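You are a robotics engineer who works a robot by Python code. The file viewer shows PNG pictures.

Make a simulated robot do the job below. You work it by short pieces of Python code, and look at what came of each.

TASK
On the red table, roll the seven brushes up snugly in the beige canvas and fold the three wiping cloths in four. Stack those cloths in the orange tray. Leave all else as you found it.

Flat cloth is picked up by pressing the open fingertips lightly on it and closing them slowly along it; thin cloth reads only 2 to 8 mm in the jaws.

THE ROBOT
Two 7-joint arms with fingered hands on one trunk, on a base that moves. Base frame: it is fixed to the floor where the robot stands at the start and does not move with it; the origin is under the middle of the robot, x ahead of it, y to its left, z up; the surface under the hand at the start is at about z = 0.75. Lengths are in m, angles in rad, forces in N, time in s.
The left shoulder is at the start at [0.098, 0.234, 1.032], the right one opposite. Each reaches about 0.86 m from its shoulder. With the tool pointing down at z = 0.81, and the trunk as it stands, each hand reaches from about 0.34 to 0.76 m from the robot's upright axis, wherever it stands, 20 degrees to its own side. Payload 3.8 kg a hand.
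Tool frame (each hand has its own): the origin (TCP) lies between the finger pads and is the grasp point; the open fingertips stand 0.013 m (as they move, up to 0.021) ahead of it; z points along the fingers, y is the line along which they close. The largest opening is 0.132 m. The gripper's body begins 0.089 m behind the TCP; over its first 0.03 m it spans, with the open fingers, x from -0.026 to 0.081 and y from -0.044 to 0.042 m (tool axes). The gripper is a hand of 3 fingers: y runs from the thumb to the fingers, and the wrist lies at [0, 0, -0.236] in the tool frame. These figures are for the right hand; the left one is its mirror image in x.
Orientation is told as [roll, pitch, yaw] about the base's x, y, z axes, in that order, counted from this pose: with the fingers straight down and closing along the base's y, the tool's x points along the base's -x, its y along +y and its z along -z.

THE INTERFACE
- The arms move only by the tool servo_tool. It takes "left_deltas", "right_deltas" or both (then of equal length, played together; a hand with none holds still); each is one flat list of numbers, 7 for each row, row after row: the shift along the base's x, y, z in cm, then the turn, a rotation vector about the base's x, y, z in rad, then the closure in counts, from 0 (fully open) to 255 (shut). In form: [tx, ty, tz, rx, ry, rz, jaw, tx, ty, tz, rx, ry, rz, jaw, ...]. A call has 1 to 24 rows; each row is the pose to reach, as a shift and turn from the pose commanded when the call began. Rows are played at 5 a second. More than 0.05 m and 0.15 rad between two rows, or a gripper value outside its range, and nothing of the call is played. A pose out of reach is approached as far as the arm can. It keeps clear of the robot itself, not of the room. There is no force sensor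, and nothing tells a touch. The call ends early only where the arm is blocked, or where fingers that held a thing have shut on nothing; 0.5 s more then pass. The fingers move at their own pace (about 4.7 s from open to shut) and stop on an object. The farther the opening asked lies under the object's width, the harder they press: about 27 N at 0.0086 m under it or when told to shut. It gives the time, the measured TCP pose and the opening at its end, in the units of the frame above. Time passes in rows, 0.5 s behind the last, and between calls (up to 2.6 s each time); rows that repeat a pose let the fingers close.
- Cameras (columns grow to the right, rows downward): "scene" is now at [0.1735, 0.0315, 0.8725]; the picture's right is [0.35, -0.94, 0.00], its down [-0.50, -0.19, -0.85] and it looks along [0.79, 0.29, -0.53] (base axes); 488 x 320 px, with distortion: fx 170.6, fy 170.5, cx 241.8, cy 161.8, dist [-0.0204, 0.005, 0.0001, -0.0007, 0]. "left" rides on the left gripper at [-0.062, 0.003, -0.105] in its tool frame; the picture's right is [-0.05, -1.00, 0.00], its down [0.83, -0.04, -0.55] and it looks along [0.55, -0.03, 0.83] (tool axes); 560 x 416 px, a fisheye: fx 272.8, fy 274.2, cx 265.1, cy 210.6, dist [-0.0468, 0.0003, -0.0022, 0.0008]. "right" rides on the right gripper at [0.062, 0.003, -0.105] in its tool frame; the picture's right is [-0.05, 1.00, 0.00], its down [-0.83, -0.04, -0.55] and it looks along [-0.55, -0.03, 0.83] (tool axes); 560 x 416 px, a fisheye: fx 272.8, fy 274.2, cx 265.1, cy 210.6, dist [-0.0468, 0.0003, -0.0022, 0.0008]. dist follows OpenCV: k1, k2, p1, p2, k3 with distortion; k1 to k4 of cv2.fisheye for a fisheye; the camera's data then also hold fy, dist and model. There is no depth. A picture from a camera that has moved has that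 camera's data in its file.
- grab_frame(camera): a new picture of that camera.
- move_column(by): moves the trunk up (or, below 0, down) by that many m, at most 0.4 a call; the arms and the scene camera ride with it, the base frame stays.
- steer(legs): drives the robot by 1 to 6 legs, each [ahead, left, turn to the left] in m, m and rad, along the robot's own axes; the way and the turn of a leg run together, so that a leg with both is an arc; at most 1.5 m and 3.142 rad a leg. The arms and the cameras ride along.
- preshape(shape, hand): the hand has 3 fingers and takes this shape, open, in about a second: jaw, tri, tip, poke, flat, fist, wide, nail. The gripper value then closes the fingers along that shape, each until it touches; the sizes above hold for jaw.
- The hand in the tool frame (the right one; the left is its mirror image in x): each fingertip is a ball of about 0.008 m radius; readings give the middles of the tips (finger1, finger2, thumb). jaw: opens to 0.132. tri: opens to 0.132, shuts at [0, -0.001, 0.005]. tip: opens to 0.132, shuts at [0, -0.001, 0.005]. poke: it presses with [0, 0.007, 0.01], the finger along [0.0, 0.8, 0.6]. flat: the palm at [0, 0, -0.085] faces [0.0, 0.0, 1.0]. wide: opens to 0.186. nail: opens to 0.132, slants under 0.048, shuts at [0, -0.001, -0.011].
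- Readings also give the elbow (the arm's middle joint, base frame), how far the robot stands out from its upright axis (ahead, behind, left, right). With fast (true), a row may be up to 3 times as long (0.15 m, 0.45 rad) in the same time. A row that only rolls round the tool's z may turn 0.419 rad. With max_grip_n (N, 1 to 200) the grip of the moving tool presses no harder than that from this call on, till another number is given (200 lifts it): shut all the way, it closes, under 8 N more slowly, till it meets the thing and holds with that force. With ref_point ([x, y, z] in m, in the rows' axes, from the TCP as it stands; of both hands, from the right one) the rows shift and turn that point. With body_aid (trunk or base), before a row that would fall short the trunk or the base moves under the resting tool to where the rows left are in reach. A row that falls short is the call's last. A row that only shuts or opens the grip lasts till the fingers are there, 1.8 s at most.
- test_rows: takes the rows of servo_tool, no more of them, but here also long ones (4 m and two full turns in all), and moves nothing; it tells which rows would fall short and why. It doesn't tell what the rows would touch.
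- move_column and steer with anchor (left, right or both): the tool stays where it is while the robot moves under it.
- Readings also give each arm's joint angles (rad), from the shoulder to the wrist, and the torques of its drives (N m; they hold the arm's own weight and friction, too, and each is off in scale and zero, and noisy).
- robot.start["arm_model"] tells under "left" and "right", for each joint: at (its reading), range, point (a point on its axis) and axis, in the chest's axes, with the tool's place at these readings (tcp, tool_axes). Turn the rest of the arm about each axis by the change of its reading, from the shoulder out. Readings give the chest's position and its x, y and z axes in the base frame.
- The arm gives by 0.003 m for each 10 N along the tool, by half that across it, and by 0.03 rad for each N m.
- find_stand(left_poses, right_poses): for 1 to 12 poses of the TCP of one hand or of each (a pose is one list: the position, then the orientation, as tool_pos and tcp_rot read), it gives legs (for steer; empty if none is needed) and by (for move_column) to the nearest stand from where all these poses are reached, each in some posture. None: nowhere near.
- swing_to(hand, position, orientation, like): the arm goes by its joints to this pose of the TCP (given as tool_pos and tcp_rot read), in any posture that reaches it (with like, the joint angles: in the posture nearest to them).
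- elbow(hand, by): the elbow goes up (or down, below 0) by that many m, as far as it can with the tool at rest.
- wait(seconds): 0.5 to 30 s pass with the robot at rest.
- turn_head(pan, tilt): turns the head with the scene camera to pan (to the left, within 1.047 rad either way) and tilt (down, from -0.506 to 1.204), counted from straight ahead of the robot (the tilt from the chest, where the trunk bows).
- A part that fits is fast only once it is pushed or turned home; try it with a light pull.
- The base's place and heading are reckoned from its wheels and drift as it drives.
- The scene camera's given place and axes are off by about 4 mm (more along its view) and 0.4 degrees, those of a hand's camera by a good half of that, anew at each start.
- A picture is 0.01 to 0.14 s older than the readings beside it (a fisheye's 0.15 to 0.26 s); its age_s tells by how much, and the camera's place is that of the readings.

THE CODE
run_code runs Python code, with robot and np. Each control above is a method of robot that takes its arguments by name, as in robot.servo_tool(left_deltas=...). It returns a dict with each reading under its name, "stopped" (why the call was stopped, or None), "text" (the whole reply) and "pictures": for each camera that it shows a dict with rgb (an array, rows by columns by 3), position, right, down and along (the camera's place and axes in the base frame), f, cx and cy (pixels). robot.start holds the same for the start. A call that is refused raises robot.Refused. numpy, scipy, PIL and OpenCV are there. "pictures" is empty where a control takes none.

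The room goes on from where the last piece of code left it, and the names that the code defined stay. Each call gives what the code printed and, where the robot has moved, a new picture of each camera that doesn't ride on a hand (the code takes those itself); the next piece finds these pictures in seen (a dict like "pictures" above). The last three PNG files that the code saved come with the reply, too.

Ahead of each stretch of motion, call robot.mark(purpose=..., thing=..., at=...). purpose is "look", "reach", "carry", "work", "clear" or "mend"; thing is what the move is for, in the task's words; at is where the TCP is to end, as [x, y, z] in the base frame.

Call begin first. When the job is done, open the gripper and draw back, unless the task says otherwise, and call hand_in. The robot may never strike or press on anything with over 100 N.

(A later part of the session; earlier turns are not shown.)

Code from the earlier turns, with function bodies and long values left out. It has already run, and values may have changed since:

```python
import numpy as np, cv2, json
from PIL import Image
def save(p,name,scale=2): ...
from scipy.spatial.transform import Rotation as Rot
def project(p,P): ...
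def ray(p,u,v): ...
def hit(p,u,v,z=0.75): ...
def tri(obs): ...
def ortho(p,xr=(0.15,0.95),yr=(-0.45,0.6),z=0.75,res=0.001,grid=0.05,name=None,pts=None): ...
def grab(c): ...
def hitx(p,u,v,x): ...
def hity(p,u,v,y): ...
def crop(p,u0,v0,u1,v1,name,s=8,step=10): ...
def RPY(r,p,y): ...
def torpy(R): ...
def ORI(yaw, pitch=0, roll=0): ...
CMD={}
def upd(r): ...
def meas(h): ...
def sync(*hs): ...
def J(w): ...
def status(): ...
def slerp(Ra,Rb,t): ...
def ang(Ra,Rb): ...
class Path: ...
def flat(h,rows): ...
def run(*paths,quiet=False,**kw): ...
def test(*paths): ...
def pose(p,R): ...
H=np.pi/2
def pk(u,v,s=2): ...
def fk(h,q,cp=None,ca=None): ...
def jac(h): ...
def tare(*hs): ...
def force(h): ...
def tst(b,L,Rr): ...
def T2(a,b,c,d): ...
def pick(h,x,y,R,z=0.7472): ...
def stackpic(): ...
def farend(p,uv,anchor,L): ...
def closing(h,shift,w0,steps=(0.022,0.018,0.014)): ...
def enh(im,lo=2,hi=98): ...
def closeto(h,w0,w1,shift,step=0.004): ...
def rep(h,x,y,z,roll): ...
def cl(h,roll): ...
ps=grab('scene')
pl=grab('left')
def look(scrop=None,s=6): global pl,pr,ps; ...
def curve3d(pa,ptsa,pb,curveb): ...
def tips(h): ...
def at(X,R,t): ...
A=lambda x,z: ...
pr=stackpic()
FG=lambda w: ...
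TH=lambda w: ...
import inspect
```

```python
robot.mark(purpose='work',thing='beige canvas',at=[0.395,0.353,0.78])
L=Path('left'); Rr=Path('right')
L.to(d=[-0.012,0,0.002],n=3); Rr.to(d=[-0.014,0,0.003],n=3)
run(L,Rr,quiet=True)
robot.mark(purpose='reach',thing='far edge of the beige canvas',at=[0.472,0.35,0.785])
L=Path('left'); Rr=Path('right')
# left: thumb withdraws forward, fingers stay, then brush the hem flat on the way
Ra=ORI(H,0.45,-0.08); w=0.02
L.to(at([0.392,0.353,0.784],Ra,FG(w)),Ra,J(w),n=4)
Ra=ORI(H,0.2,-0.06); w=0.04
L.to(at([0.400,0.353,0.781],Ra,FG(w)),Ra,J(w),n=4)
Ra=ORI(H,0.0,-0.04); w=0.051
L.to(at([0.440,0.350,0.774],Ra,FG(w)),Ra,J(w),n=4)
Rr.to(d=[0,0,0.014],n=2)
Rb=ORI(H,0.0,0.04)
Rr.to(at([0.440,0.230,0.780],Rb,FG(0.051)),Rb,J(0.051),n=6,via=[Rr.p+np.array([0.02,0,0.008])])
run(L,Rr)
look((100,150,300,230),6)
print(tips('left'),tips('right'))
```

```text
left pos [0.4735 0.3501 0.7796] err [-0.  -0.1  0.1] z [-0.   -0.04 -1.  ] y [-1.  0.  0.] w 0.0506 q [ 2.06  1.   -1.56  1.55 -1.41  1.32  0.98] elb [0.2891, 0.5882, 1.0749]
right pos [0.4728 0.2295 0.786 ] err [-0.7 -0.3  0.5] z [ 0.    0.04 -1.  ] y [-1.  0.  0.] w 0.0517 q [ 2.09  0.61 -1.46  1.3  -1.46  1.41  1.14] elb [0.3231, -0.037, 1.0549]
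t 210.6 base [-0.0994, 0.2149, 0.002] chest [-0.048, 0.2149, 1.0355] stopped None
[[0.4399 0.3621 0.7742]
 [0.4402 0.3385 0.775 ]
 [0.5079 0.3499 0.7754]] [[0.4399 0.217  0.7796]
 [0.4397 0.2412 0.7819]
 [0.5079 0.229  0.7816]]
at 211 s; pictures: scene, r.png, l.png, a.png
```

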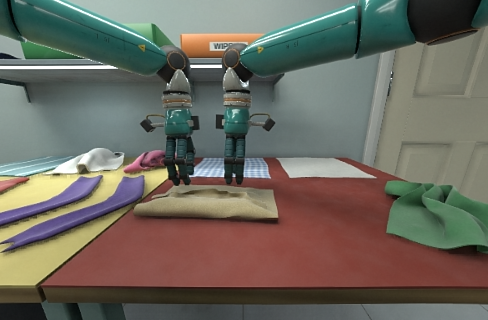

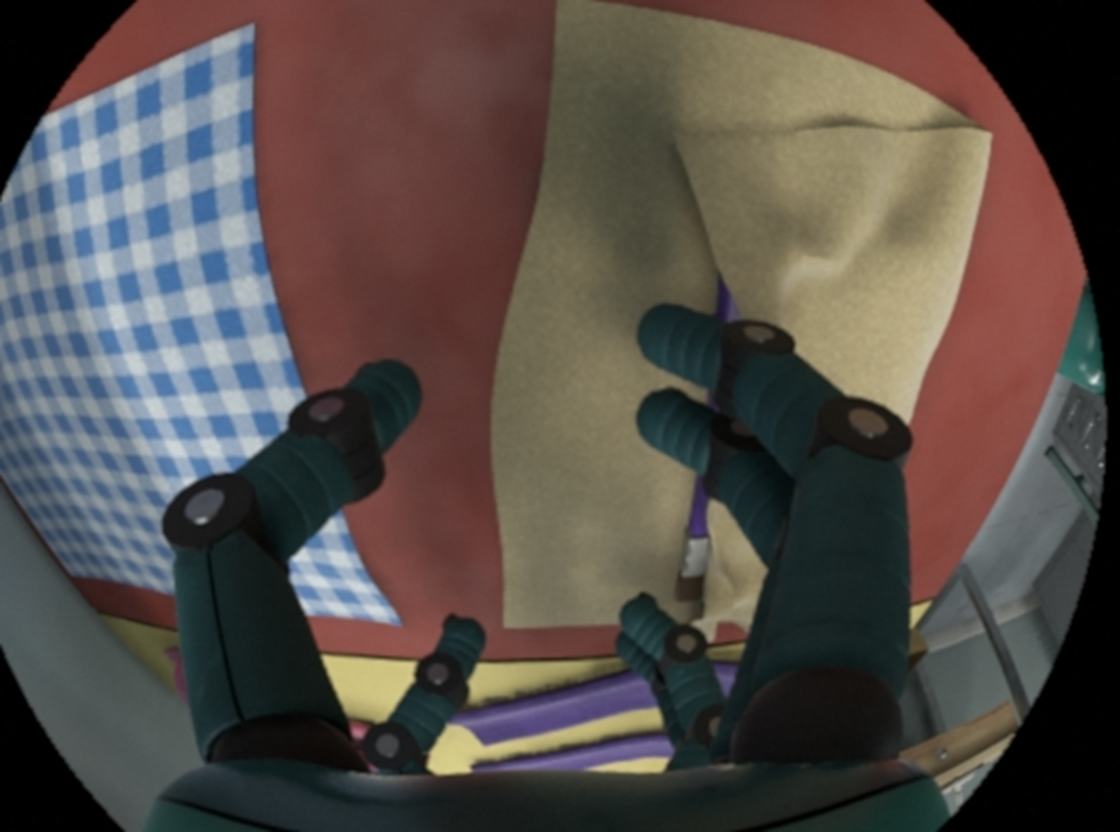

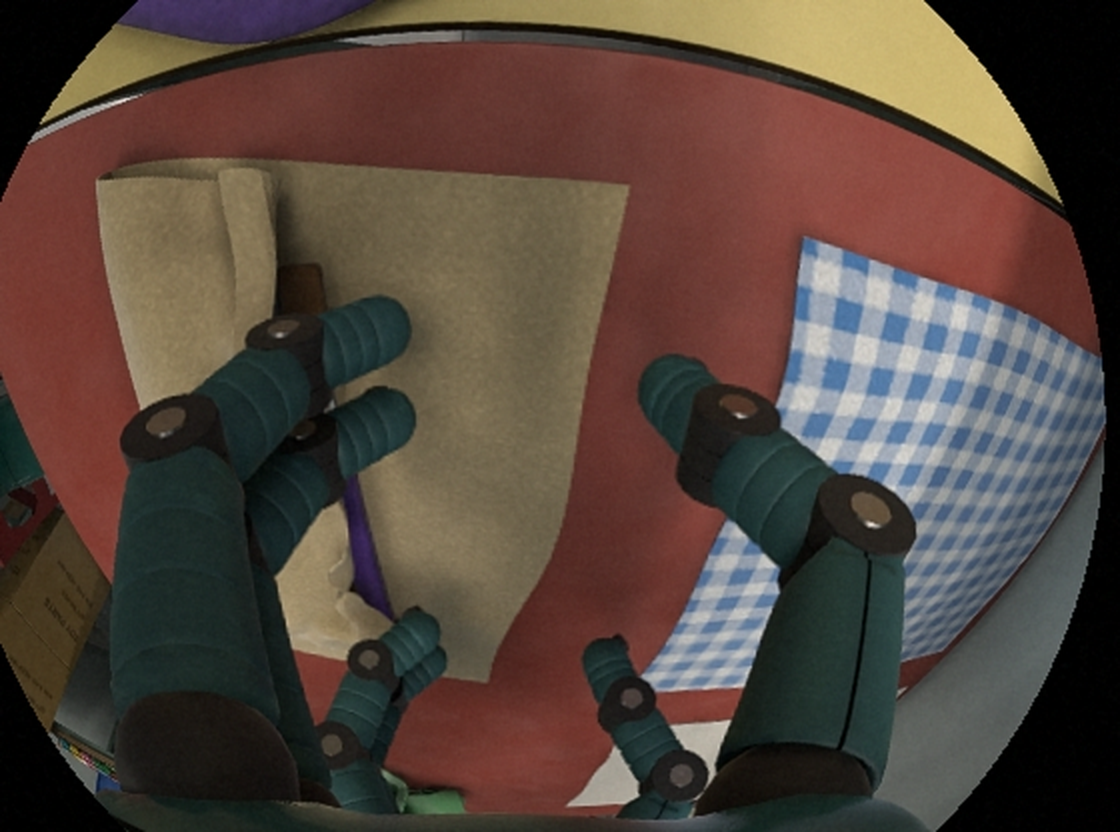

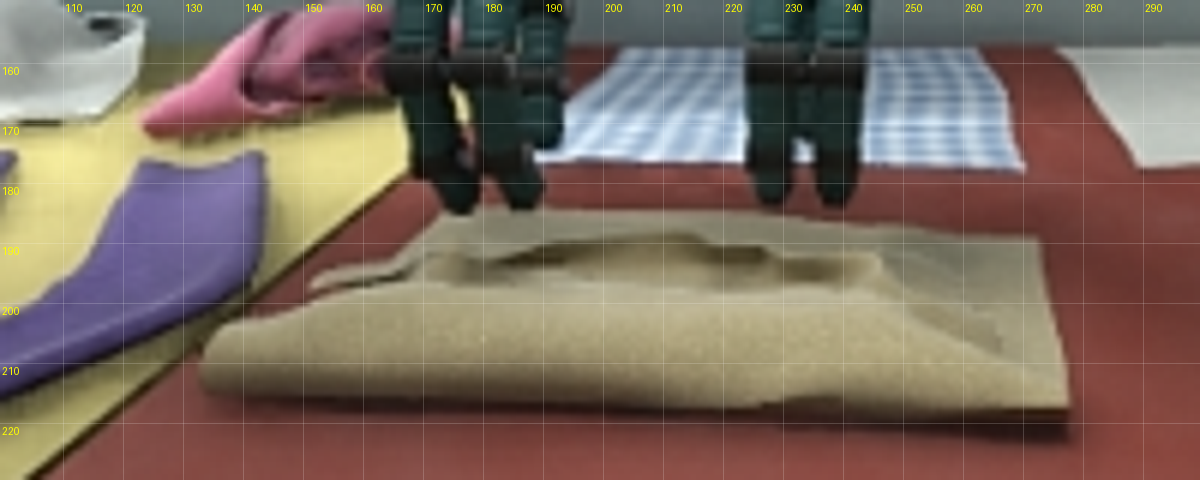

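```python
ortho(pr,xr=(0.30,0.54),yr=(0.12,0.44),z=0.753,res=0.0004,grid=0.02,name='o1.png')
ortho(pl,xr=(0.30,0.54),yr=(0.12,0.44),z=0.750,res=0.0004,grid=0.02,name='o2.png')
crop(pl,30,60,230,340,'a.png',4)
```

```text
at 211 s; pictures: o1.png, o2.png, a.png
```

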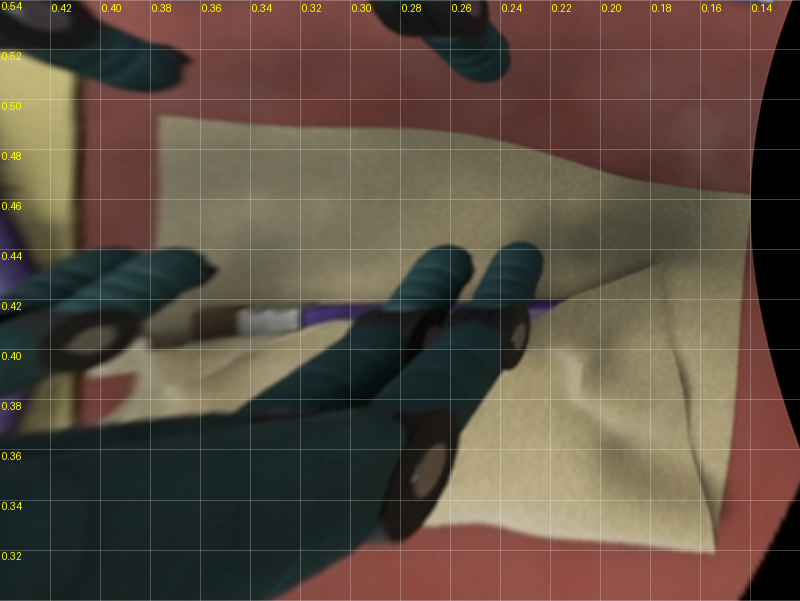

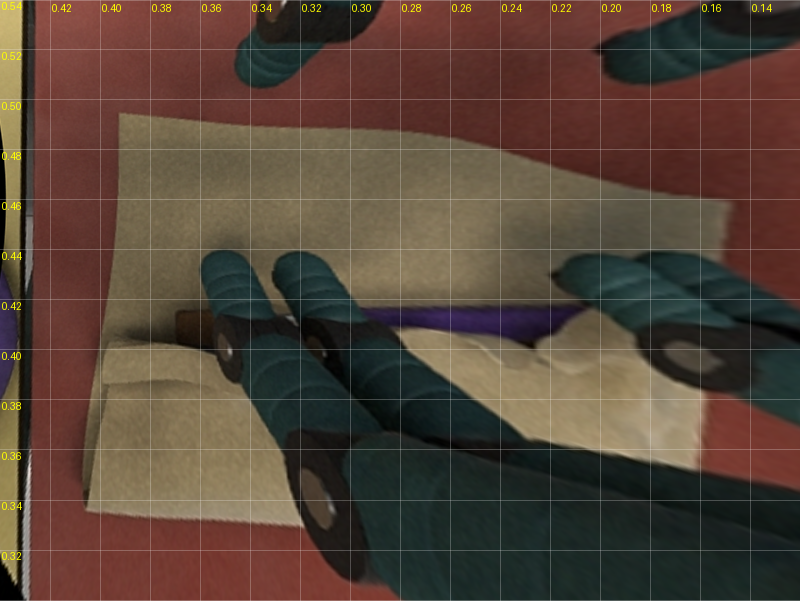

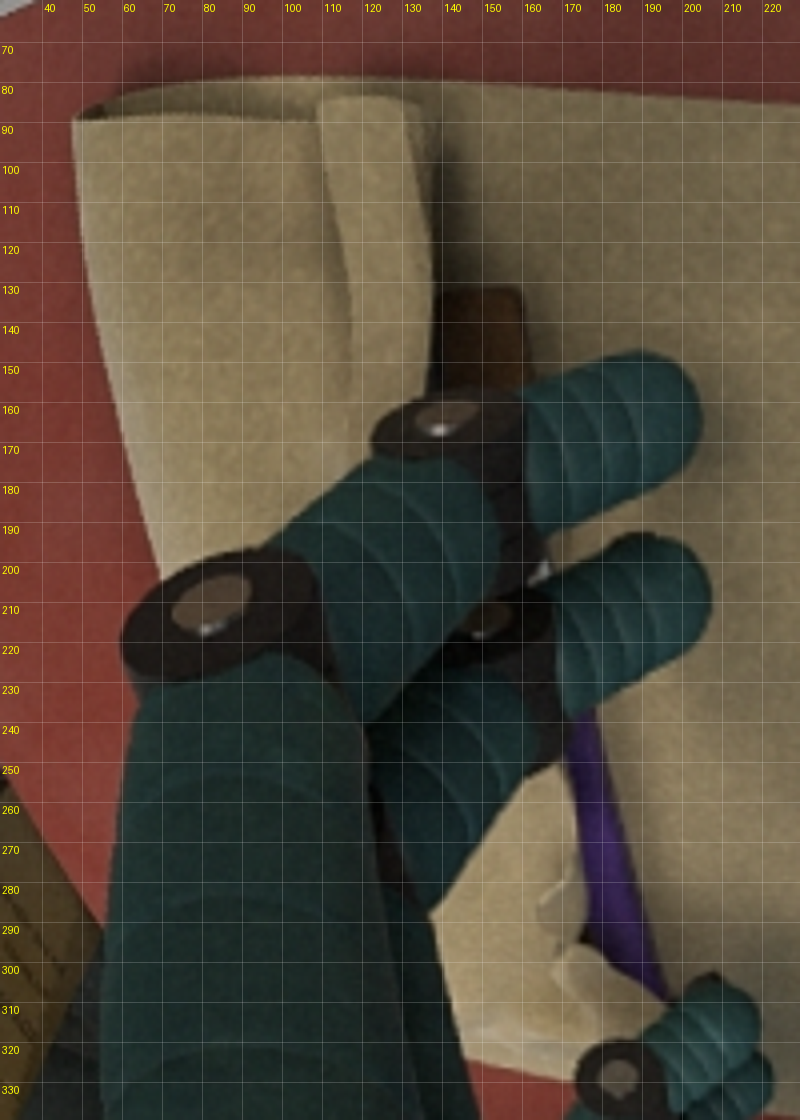

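```python
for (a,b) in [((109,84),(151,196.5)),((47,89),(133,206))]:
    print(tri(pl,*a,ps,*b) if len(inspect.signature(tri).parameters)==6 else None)
for uv in [(109,84),(113,110),(117,150),(130,84),(136,130),(47,89)]:
    print(uv,[hit(pl,*uv,z).round(3) for z in (0.755,0.762,0.77)])
for uv in [(151,196.5),(165,194),(172,192),(165,196.5),(185,196),(200,189),(225,197),(245,197)]:
    print(uv,[hitx(ps,*uv,x).round(3) for x in (0.35,0.37,0.39,0.41)])
```

```text
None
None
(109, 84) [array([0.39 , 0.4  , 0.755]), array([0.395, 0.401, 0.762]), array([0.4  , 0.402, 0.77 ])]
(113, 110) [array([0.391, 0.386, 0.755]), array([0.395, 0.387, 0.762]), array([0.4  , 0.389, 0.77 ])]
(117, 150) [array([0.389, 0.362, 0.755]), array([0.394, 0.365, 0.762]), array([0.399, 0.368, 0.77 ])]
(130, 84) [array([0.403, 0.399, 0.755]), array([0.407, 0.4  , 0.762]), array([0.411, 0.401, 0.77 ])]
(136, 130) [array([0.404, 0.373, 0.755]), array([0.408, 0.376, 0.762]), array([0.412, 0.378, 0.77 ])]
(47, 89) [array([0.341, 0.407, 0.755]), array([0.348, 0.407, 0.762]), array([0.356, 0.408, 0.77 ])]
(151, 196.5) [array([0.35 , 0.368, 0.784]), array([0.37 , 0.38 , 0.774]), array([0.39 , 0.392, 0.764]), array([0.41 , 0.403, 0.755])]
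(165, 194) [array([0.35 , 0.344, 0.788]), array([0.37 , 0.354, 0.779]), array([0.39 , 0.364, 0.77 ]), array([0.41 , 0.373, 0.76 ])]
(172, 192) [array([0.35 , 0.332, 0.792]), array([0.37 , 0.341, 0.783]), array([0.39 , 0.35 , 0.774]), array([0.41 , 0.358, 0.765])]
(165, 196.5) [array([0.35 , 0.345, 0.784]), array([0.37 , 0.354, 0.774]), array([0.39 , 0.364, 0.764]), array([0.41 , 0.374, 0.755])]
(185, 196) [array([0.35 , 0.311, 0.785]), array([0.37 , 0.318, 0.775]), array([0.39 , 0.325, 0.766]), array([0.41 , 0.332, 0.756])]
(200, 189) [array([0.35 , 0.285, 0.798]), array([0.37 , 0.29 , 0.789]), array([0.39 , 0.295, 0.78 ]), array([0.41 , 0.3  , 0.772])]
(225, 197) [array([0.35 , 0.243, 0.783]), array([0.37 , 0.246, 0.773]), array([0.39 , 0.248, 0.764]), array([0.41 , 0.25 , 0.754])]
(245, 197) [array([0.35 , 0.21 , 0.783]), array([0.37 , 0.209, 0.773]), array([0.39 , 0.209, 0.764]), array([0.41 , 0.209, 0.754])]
at 211 s; pictures: none, as the robot has not moved
```

```python
ZT={'right':0.7505,'left':0.7475}
def span(h,xf,zf,zt,w,y,roll=0.0,yaw=H):
    """pose with finger tip centres at (xf,y,zf) and the thumb tip centre at height zt"""
    v=TH(w)-FG(w)
    ps_=np.linspace(-0.6,0.6,1201); e=[abs((ORI(yaw,q,roll)@v)[2]-(zt-zf)) for q in ps_]
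    R=ORI(yaw,ps_[int(np.argmin(e))],roll)
    return at([xf,y,zf],R,FG(w)),R,J(w)
robot.mark(purpose='work',thing='hem of the beige canvas',at=[0.465,0.37,0.774])
L=Path('left'); w=0.051
Ra=ORI(H,0.0,-0.02)
L.to(at([0.382,0.370,0.778],Ra,FG(w)),Ra,n=4,via=[L.p+np.array([-0.03,0.01,0.025])])
L.to(at([0.384,0.370,0.769],Ra,FG(w)),n=2)
L.to(at([0.428,0.370,0.768],Ra,FG(w)),n=5)
L.to(at([0.438,0.345,0.772],Ra,FG(w)),n=2)
run(L)
look((100,150,300,230),6)
```

```text
left pos [0.4719 0.3447 0.778 ] err [ 0.4 -0.4  0.5] z [ 0.   -0.02 -1.  ] y [-1.  0. -0.] w 0.0506 q [ 2.08  0.97 -1.57  1.55 -1.43  1.33  1.01] elb [0.2927, 0.5801, 1.0769]
right pos [0.4728 0.2295 0.786 ] err [-0.7 -0.3  0.5] z [ 0.    0.04 -1.  ] y [-1.  0.  0.] w 0.0517 q [ 2.09  0.61 -1.46  1.3  -1.46  1.41  1.14] elb [0.3231, -0.037, 1.0549]
t 213.6 base [-0.0994, 0.2149, 0.002] chest [-0.0481, 0.2149, 1.0357] stopped None
at 214 s; pictures: scene, r.png, l.png, a.png
```

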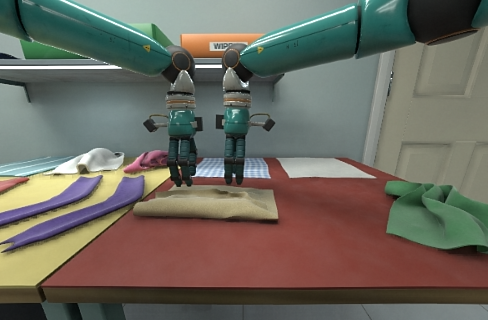

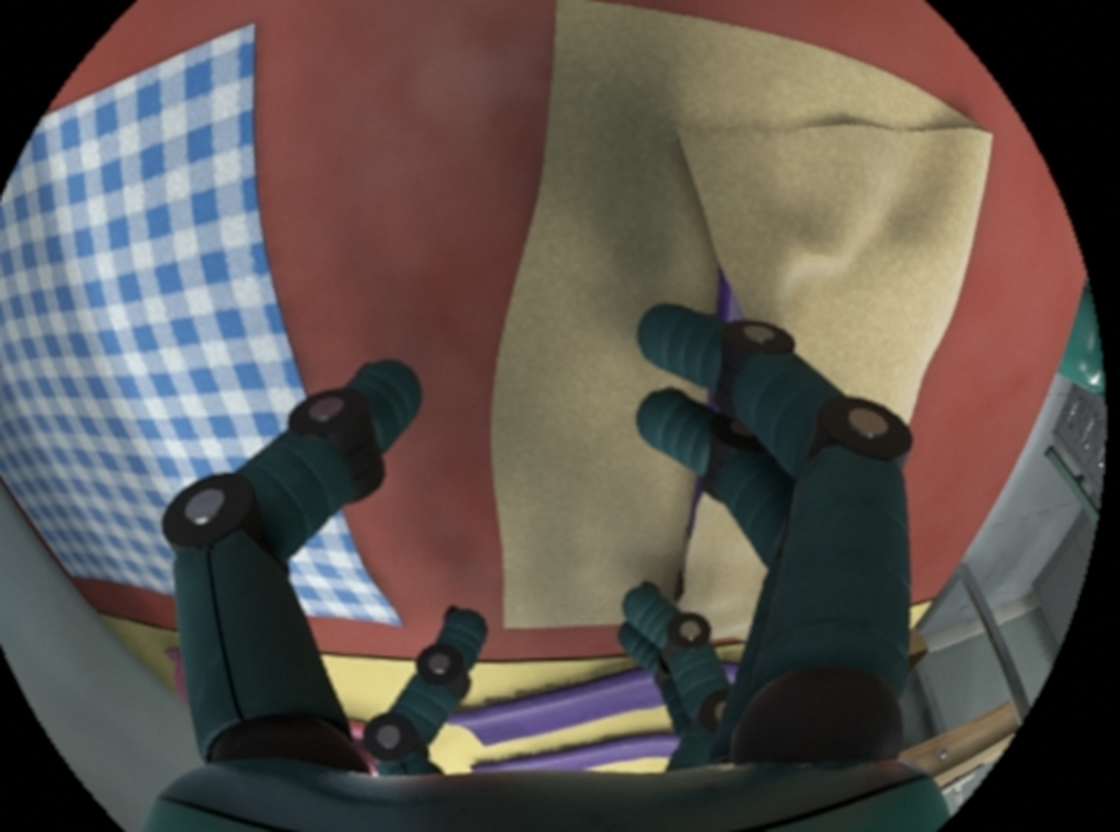

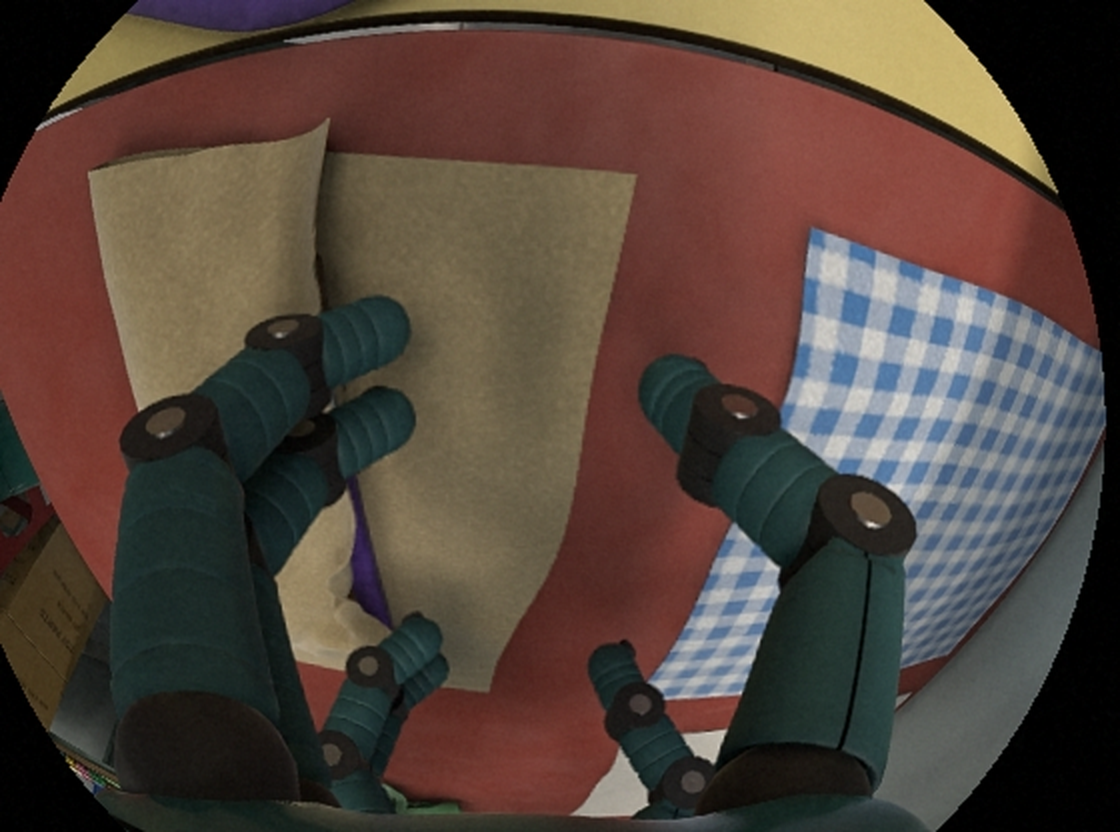

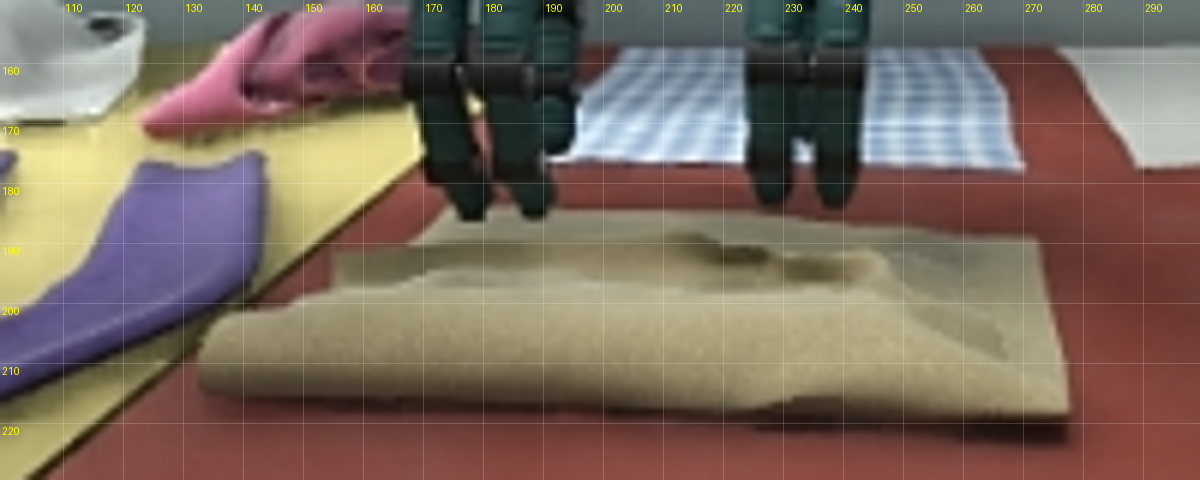

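```python
def scoop_rows(h,xf,y,roll,press=0.0025,th=0.0025,drag=0.010,w0=0.051,w1=0.015,P=None,extra=0.0005):
    P=P or Path(h); zt=ZT[h]+0.008-press-extra; zf=ZT[h]+th+0.008-press
    p,R,j=span(h,xf,zf,zt,w0,y,roll)
    P.to(p+[0,0,0.005],R,j,n=2); P.to(p,R,j,n=2)
    n=int(round((w0-w1)/0.004))
    for i in range(1,n+1):
        w=w0+(w1-w0)*i/n
        p,R,j=span(h,xf+drag*i/n,zf,zt,w,y,roll); P.to(p,R,j,n=1)
    return P
robot.mark(purpose='reach',thing='far edge of the beige canvas',at=[0.464,0.345,0.759])
L=scoop_rows('left',0.437,0.345,-0.02,drag=0.014); Rr=scoop_rows('right',0.430,0.225,0.02,drag=0.011)
print(torpy(L.R),L.p,Rr.p)
run(L,Rr,max_grip_n=20)
look((100,150,300,230),6)
print(tips('left'),tips('right'))
```

```text
[0.141      0.02       1.57079633] [0.46711911 0.34506534 0.7587665 ] [0.45711911 0.22493466 0.7617665 ]
STOPPED stopped in row 13 (right hand): the held thing left the tool; the commanded pose is now the measured one
time: 217.2
left_tool_pos: [0.4664, 0.3446, 0.7604]
left_tcp_rot: [0.14, 0.021, 1.573]
left_width: 0.0149
left_shape: jaw
left_fingertips: [[-0.0123, 0.0155, 0.0052], [0.0121, 0.015, 0.0052], [-0.0003, -0.0149, 0.0021]]
left_joint angles: [2.032, 0.902, -1.56, 1.398, -1.321, 1.408, 0.899]
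left_joint torques: [16.33, 4.59, 6.01, -0.74, -0.23, -0.06, -0.03]
left_elbow: [0.301, 0.5638, 1.0589]
right_tool_pos: [0.4559, 0.2258, 0.7665]
right_tcp_rot: [0.138, -0.021, 1.573]
right_width: 0.0149
right_shape: jaw
right_fingertips: [[0.0117, 0.0156, 0.0068], [-0.012, 0.0148, 0.0056], [0.0004, -0.0163, 0.004]]
right_joint angles: [2.051, 0.557, -1.45, 1.192, -1.382, 1.485, 1.061]
right_joint torques: [15.26, 4.58, 4.05, -1.55, -0.54, -0.34, -0.21]
right_elbow: [0.323, -0.025, 1.038]
left joints allow a turn about the tool's z of: [3.84, -2.094]
right joints allow a turn about the tool's z of: [1.92, -4.014]
trunk travel left (down, up): [-0.336, 0.145]
robot x, y, heading: [-0.0994, 0.2149, 0.002]
stands out: [0.65, 0.28, 0.42, 0.32]
chest position: [-0.0488, 0.215, 1.0357]
chest axes: [[0.8652, 0.0016, -0.5014], [-0.0018, 1.0, 0.0001], [0.5014, 0.0009, 0.8652]]
head pan, tilt: [-0.002, 0.25]
stopped in row 13 (right hand): the held thing left the tool; the commanded pose is now the measured one
Traceback (most recent call last):
  File "code87", line 13, in <module>
    run(L,Rr,max_grip_n=20)
    ~~~^^^^^^^^^^^^^^^^^^^^
  File "code6", line 58, in run
    raise RuntimeError('stopped')
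RuntimeError: stopped
at 217 s; pictures: scene
```

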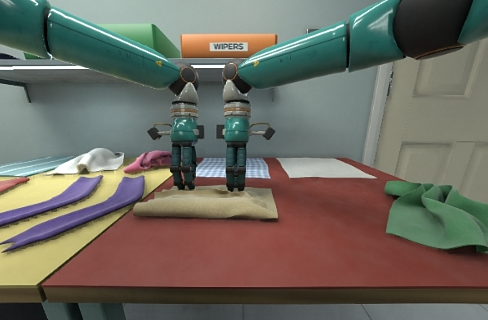

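```python
look((100,150,300,230),6); status(); print(CMD['left'][0],CMD['right'][0],CMD['left'][2],CMD['right'][2]); print(tips('left'),tips('right'))
```

```text
left pos [0.4664 0.3446 0.7604] err [0. 0. 0.] z [-0.14 -0.02 -0.99] y [-0.99  0.    0.14] w 0.0149 q [ 2.03  0.9  -1.56  1.4  -1.32  1.41  0.9 ] elb [0.301, 0.5638, 1.0589]
right pos [0.4559 0.2258 0.7665] err [0. 0. 0.] z [-0.14  0.02 -0.99] y [-0.99 -0.01  0.14] w 0.0149 q [ 2.05  0.56 -1.45  1.19 -1.38  1.48  1.06] elb [0.323, -0.025, 1.038]
t 217.2 base [-0.0994, 0.2149, 0.002] chest [-0.0488, 0.215, 1.0357] stopped stopped in row 13 (right hand): the held thing left the tool; the commanded pose is now the measured one
[0.4664 0.3446 0.7604] [0.4559 0.2258 0.7665] 226.02272727272728 226.02272727272728
[[0.4503 0.3568 0.7572]
 [0.4508 0.3324 0.7576]
 [0.4809 0.3448 0.7562]] [[0.4395 0.2142 0.7617]
 [0.4404 0.2378 0.7632]
 [0.4715 0.2256 0.7603]]
at 217 s; pictures: r.png, l.png, a.png
```

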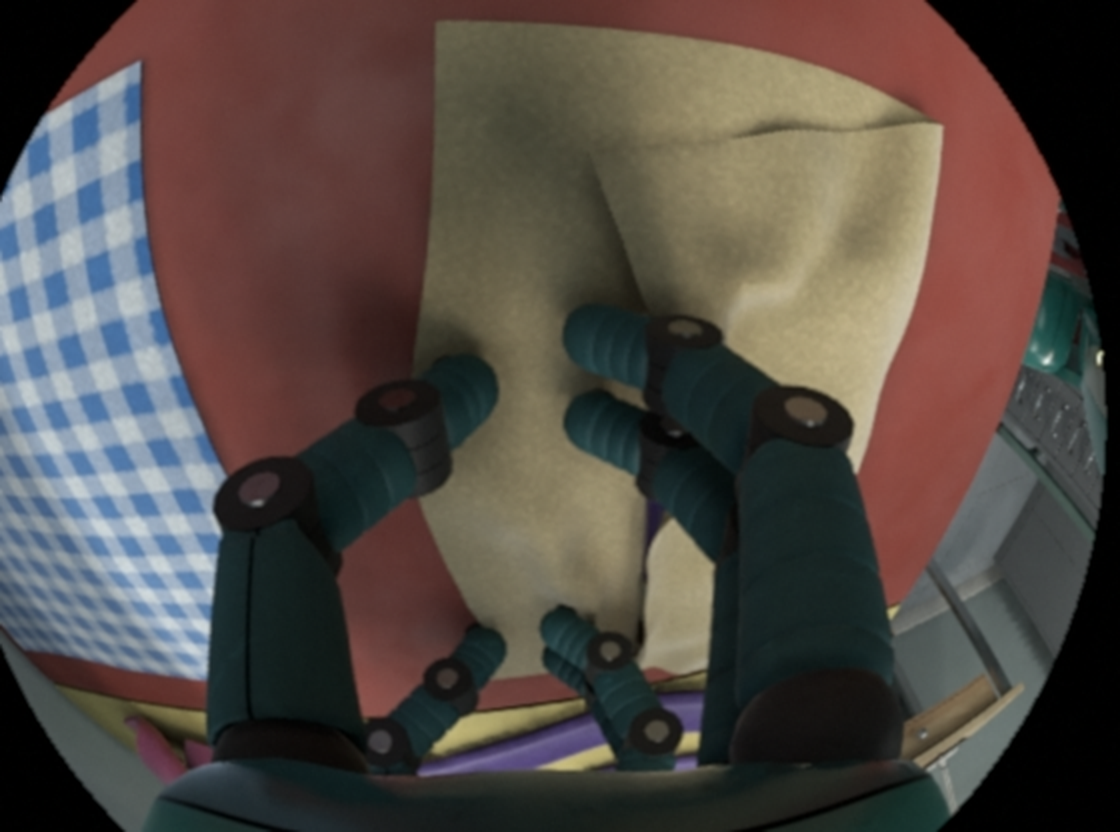

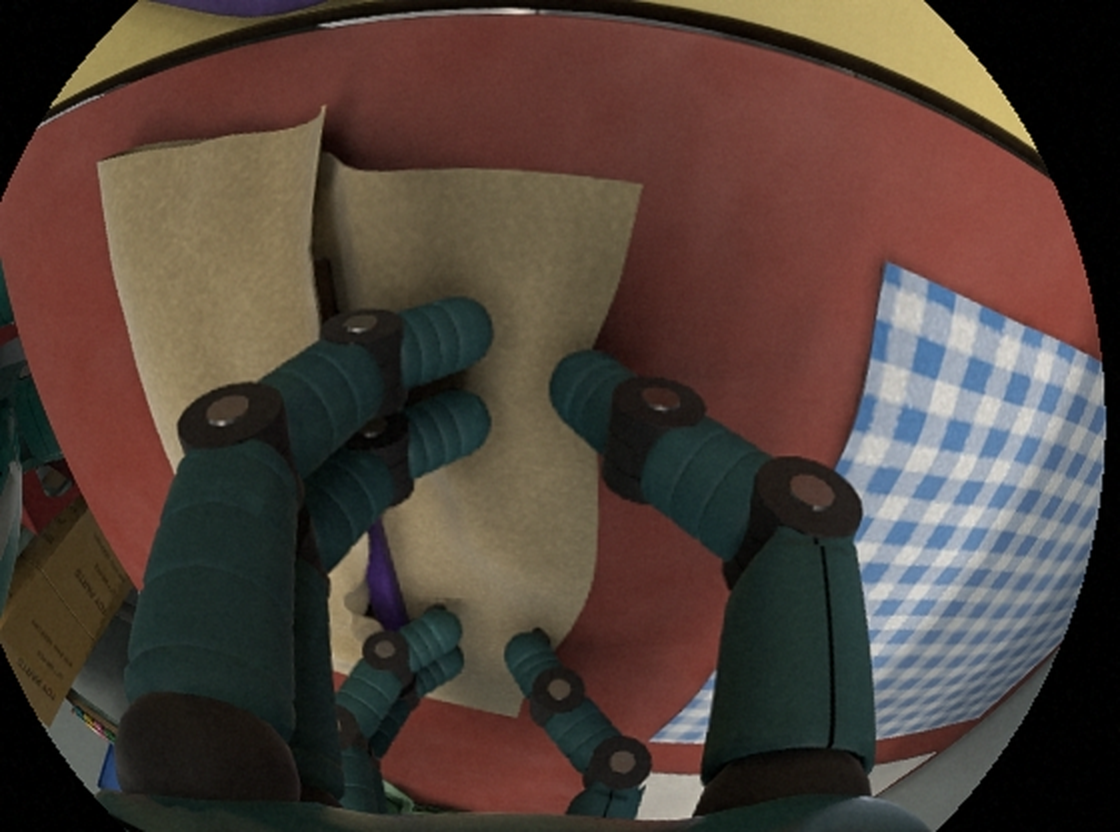

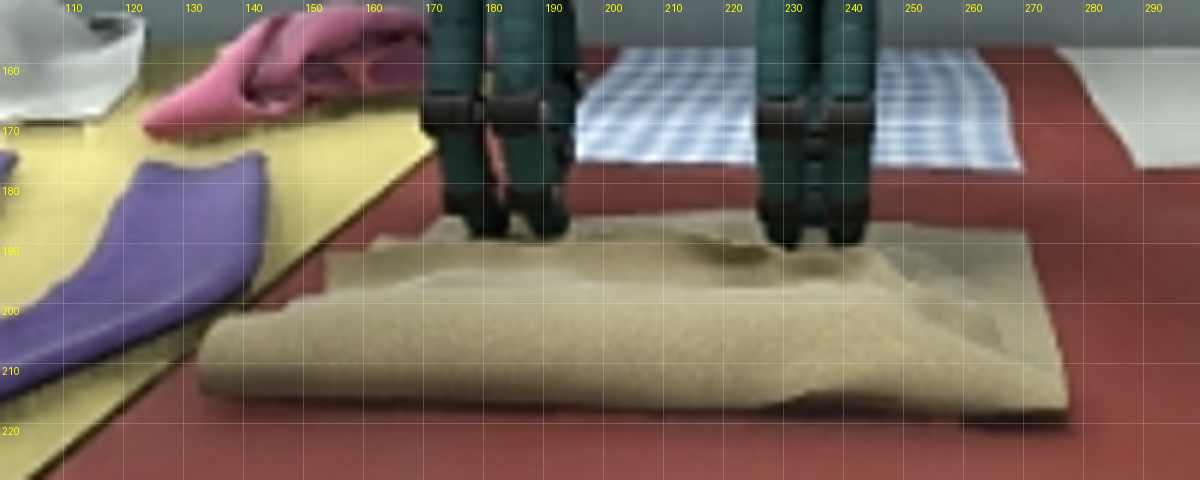

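```python
def RN(n,tau=0.0):
    n=np.array(n,float)[:2]; n/=np.linalg.norm(n)
    return Rot.from_rotvec(np.array([-n[1],n[0],0])*tau).as_matrix()@ORI(np.arctan2(n[0],-n[1]))
def unit(v): v=np.array(v,float); return v/np.linalg.norm(v)
def scoop_pose(h,E,n,out=0.016,w=0.051,tau=0.025,dz=0.0):
    n=unit(n); c=np.array(E[:2])+n*(w/2+0.008-out)
    return np.array([c[0],c[1],ZT[h]+0.0104+dz]),RN(n,tau)
robot.mark(purpose='mend',thing='far corners of the beige canvas',at=[0.466,0.374,0.785])
nL=unit([0,-1]); nR=unit([0.16,1])
pL_,RL_=scoop_pose('left',[0.466,0.394],nL); pR_,RR_=scoop_pose('right',[0.445,0.143],nR)
L=Path('left'); Rr=Path('right')
L.to(d=[0,0,0.012],n=1); Rr.to(d=[0,0,0.012],n=1)
L.to(pL_+[0,0,0.028],RL_,J(0.051),n=12,via=[L.p+np.array([0.005,0.01,0.04])])
Rr.to(pR_+[0,0,0.028],RR_,J(0.051),n=12,via=[Rr.p+np.array([0.01,-0.04,0.04])])
test(L,Rr)
run(L,Rr)
look((100,150,300,230),6)
ortho(pr,xr=(0.30,0.54),yr=(0.08,0.30),z=0.753,res=0.0004,grid=0.02,name='o1.png',pts=tips('right'))
ortho(pl,xr=(0.30,0.54),yr=(0.24,0.46),z=0.750,res=0.0004,grid=0.02,name='o2.png',pts=tips('left'))
I=Image.new('RGB',(1110,600)); I.paste(Image.open('o2.png'),(0,0)); I.paste(Image.open('o1.png'),(560,0)); I.save('o.png')
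save(pr,'r.png');save(pl,'l.png')
```

```text
every row is in reach
left fingertips at the last pose, as now bent (base frame): [[0.478, 0.392, 0.779], [0.454, 0.393, 0.779], [0.466, 0.362, 0.781]]
right fingertips at the last pose, as now bent (base frame): [[0.458, 0.142, 0.781], [0.434, 0.147, 0.781], [0.451, 0.178, 0.782]]
left pos [0.4662 0.3761 0.7844] err [ 0.2 -0.4 -1.5] z [ 0.    0.03 -1.  ] y [0.   1.   0.03] w 0.0499 q [ 2.01  1.03 -1.48  1.6  -1.49  1.42 -0.57] elb [0.2831, 0.6021, 1.0679]
right pos [0.4486 0.1597 0.7862] err [ 0.8 -0.6 -2.7] z [-0.   -0.02 -1.  ] y [-0.16 -0.99  0.02] w 0.0488 q [ 2.02  0.79 -1.41  1.54 -1.53  1.49 -0.22] elb [0.3132, -0.0988, 1.053]
t 220.3 base [-0.0994, 0.2149, 0.002] chest [-0.0482, 0.2148, 1.0368] stopped None
Traceback (most recent call last):
  File "code89", line 18, in <module>
    ortho(pr,xr=(0.30,0.54),yr=(0.08,0.30),z=0.753,res=0.0004,grid=0.02,name='o1.png',pts=tips('right'))
    ~~~~~^^^^^^^^^^^^^^^^^^^^^^^^^^^^^^^^^^^^^^^^^^^^^^^^^^^^^^^^^^^^^^^^^^^^^^^^^^^^^^^^^^^^^^^^^^^^^^^
  File "code2", line 47, in ortho
    for q in (pts or []):
              ^^^^^^^^^
ValueError: The truth value of an array with more than one element is ambiguous. Use a.any() or a.all()
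at 220 s; pictures: scene, r.png, l.png, a.png
```

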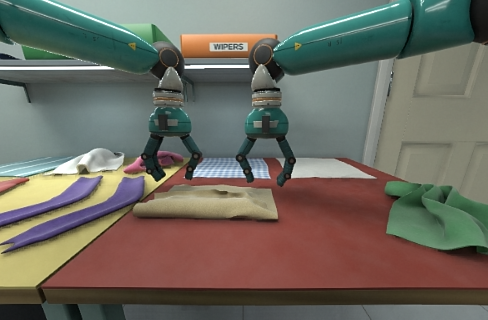

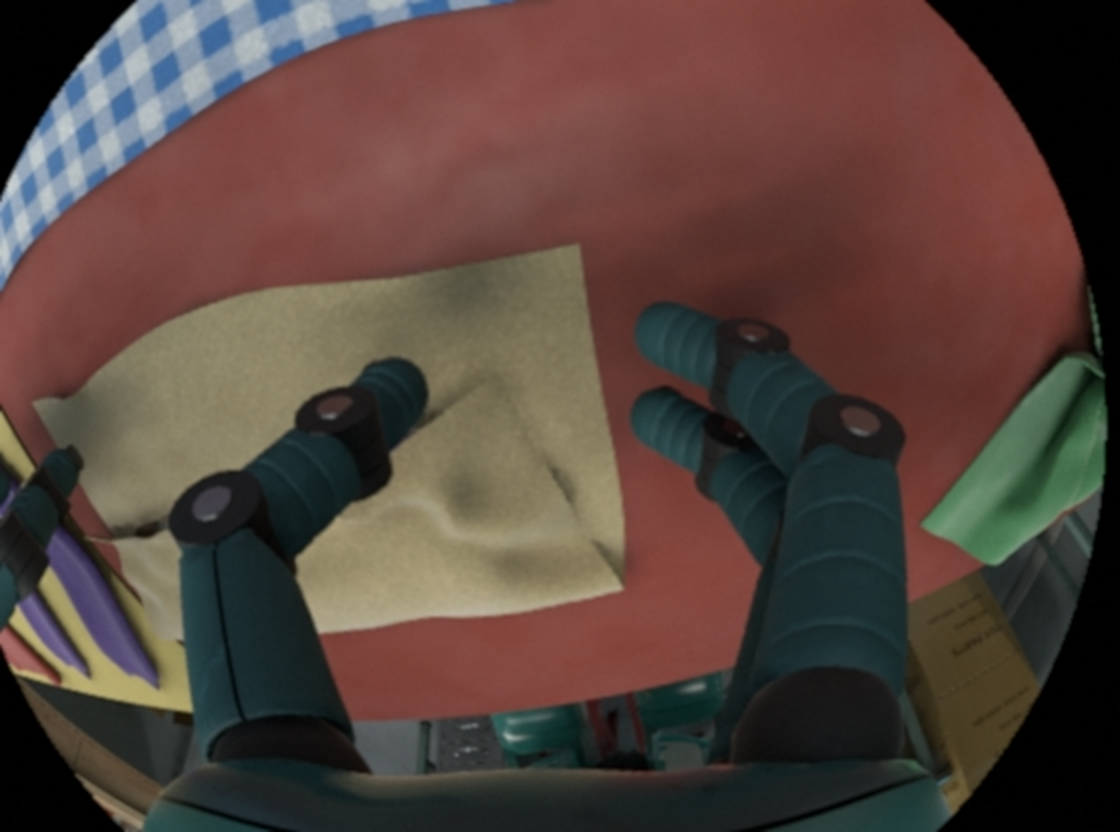

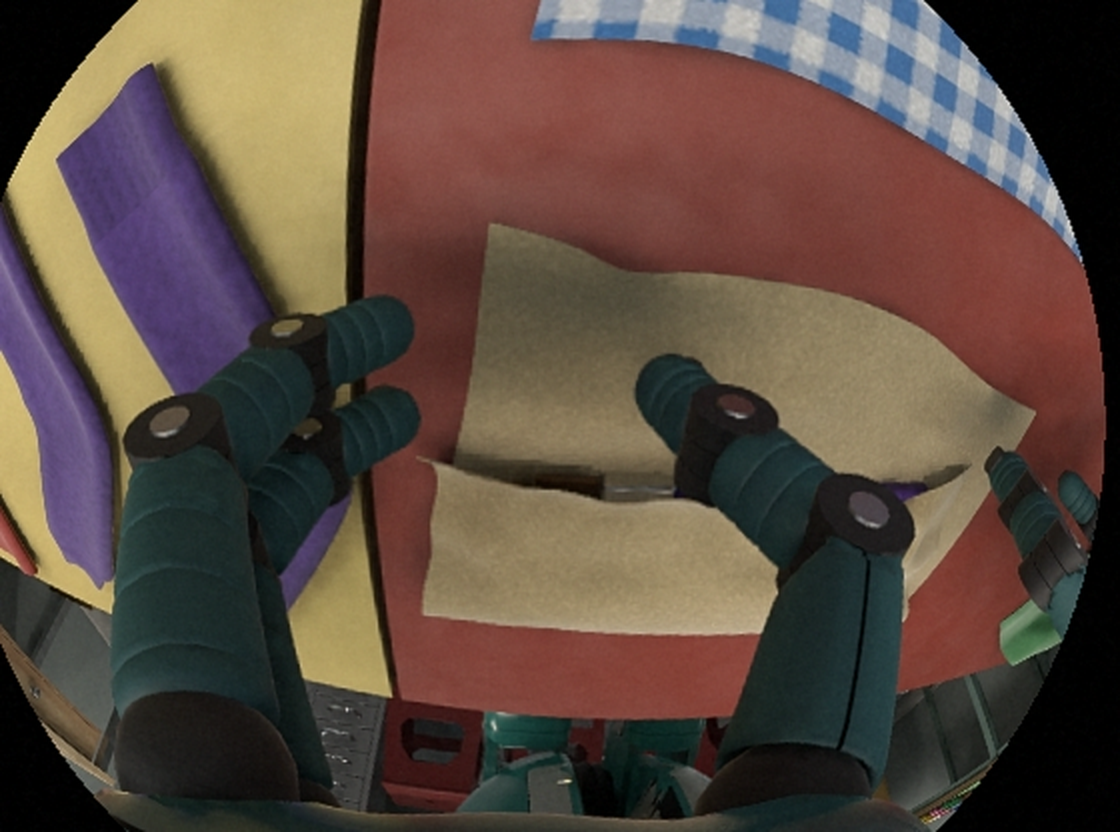

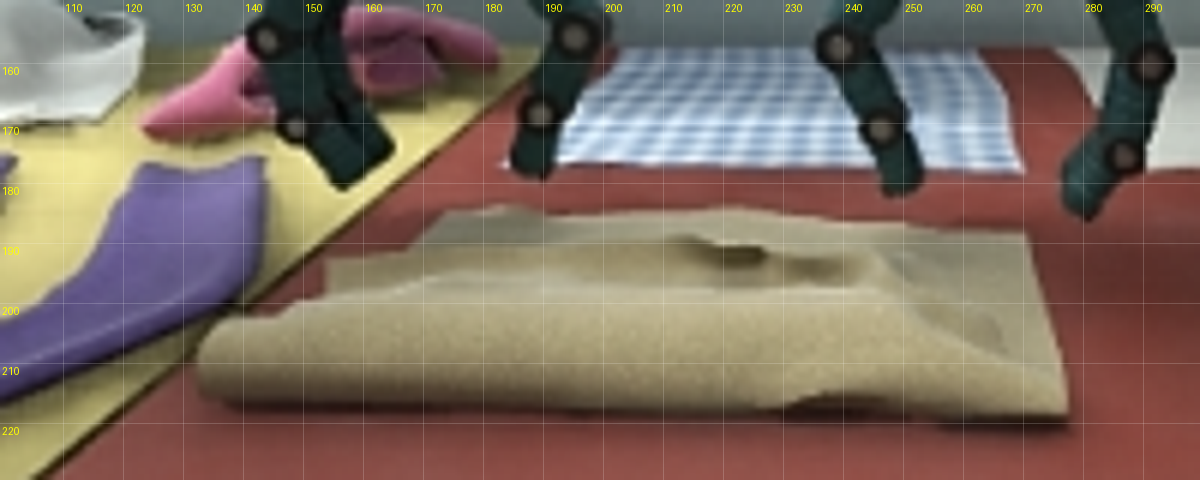

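```python
def both(xr,yl,yr,res=0.0004,name='o.png',zl=0.750,zr=0.753):
    ortho(pr,xr=xr,yr=yr,z=zr,res=res,grid=0.02,name='/tmp/_1.png',pts=list(tips('right')))
    ortho(pl,xr=xr,yr=yl,z=zl,res=res,grid=0.02,name='/tmp/_2.png',pts=list(tips('left')))
    a=Image.open('/tmp/_2.png');b=Image.open('/tmp/_1.png')
    I=Image.new('RGB',(a.width+b.width+10,a.height)); I.paste(a,(0,0)); I.paste(b,(a.width+10,0)); I.save(name)
both((0.30,0.54),(0.24,0.46),(0.08,0.30))
```

```text
at 220 s; pictures: _1.png, _2.png, o.png
```

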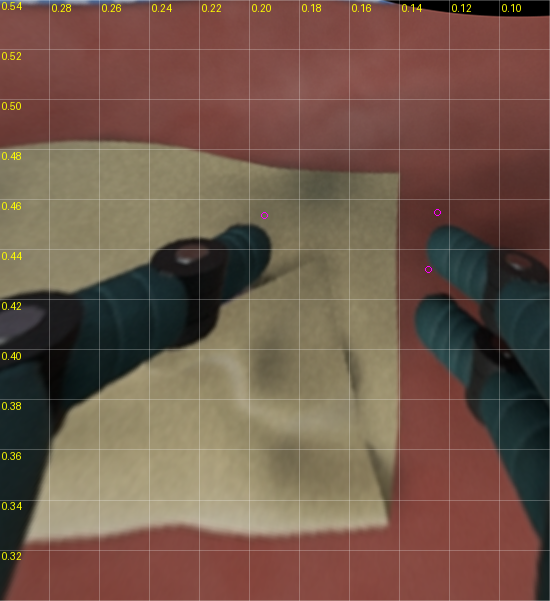

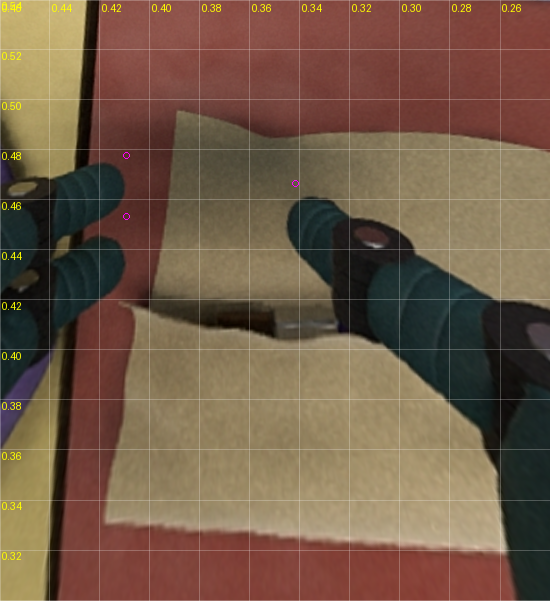

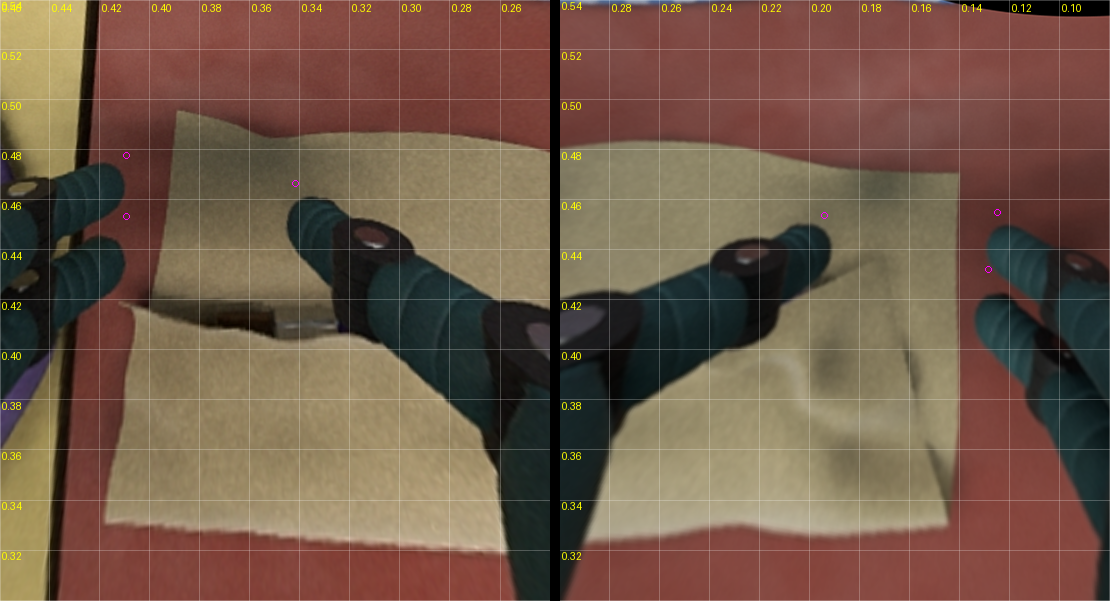

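```python
def land(spec,zmin=0.8,zmax=4.5,rows=None):
    """spec: {h:(p,R)}; go down, then trim the height if the touch is too faint or too hard"""
    Ps=[]
    for h,(p,R) in spec.items():
        P=(rows or {}).get(h) or Path(h); P.to(p+[0,0,0.006],R,J(0.051),v=0.015); P.to(p,R,n=2); Ps.append(P)
    run(*Ps,quiet=True)
    for h in spec: print(h,'err mm',((meas(h)[0]-CMD[h][0])*1000).round(1),tips(h)[:,2])
def closing2(spec,shift=0.008,w0=0.051,w1=0.015,tau1=0.05,dz=None,**kw):
    Ps=[]
    for h,n in spec.items():
        n3=np.r_[unit(n),0]; P=Path(h); p0=P.p+[0,0,(dz or {}).get(h,0)]
        N=int(round((w0-w1)/0.004)); R0_=P.R
        for i in range(1,N+1):
            P.to(p0+n3*shift*i/N,slerp(R0_,RN(n,tau1),i/N),J(w0+(w1-w0)*i/N),n=1)
        Ps.append(P)
    return run(*Ps,**kw)
robot.mark(purpose='reach',thing='far corners of the beige canvas',at=[0.469,0.374,0.758])
nL=unit([-0.05,-1]); nR=unit([0.10,1])
land({'left':scoop_pose('left',[0.470,0.392],nL),'right':scoop_pose('right',[0.451,0.140],nR)})
look((100,150,300,230),6)
```

```text
left err mm [ 0.2 -0.8  1.5] [0.7545 0.7542 0.7553]
right err mm [1.3 0.5 2.1] [0.7577 0.7585 0.7581]
at 221 s; pictures: scene, r.png, l.png, a.png
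```

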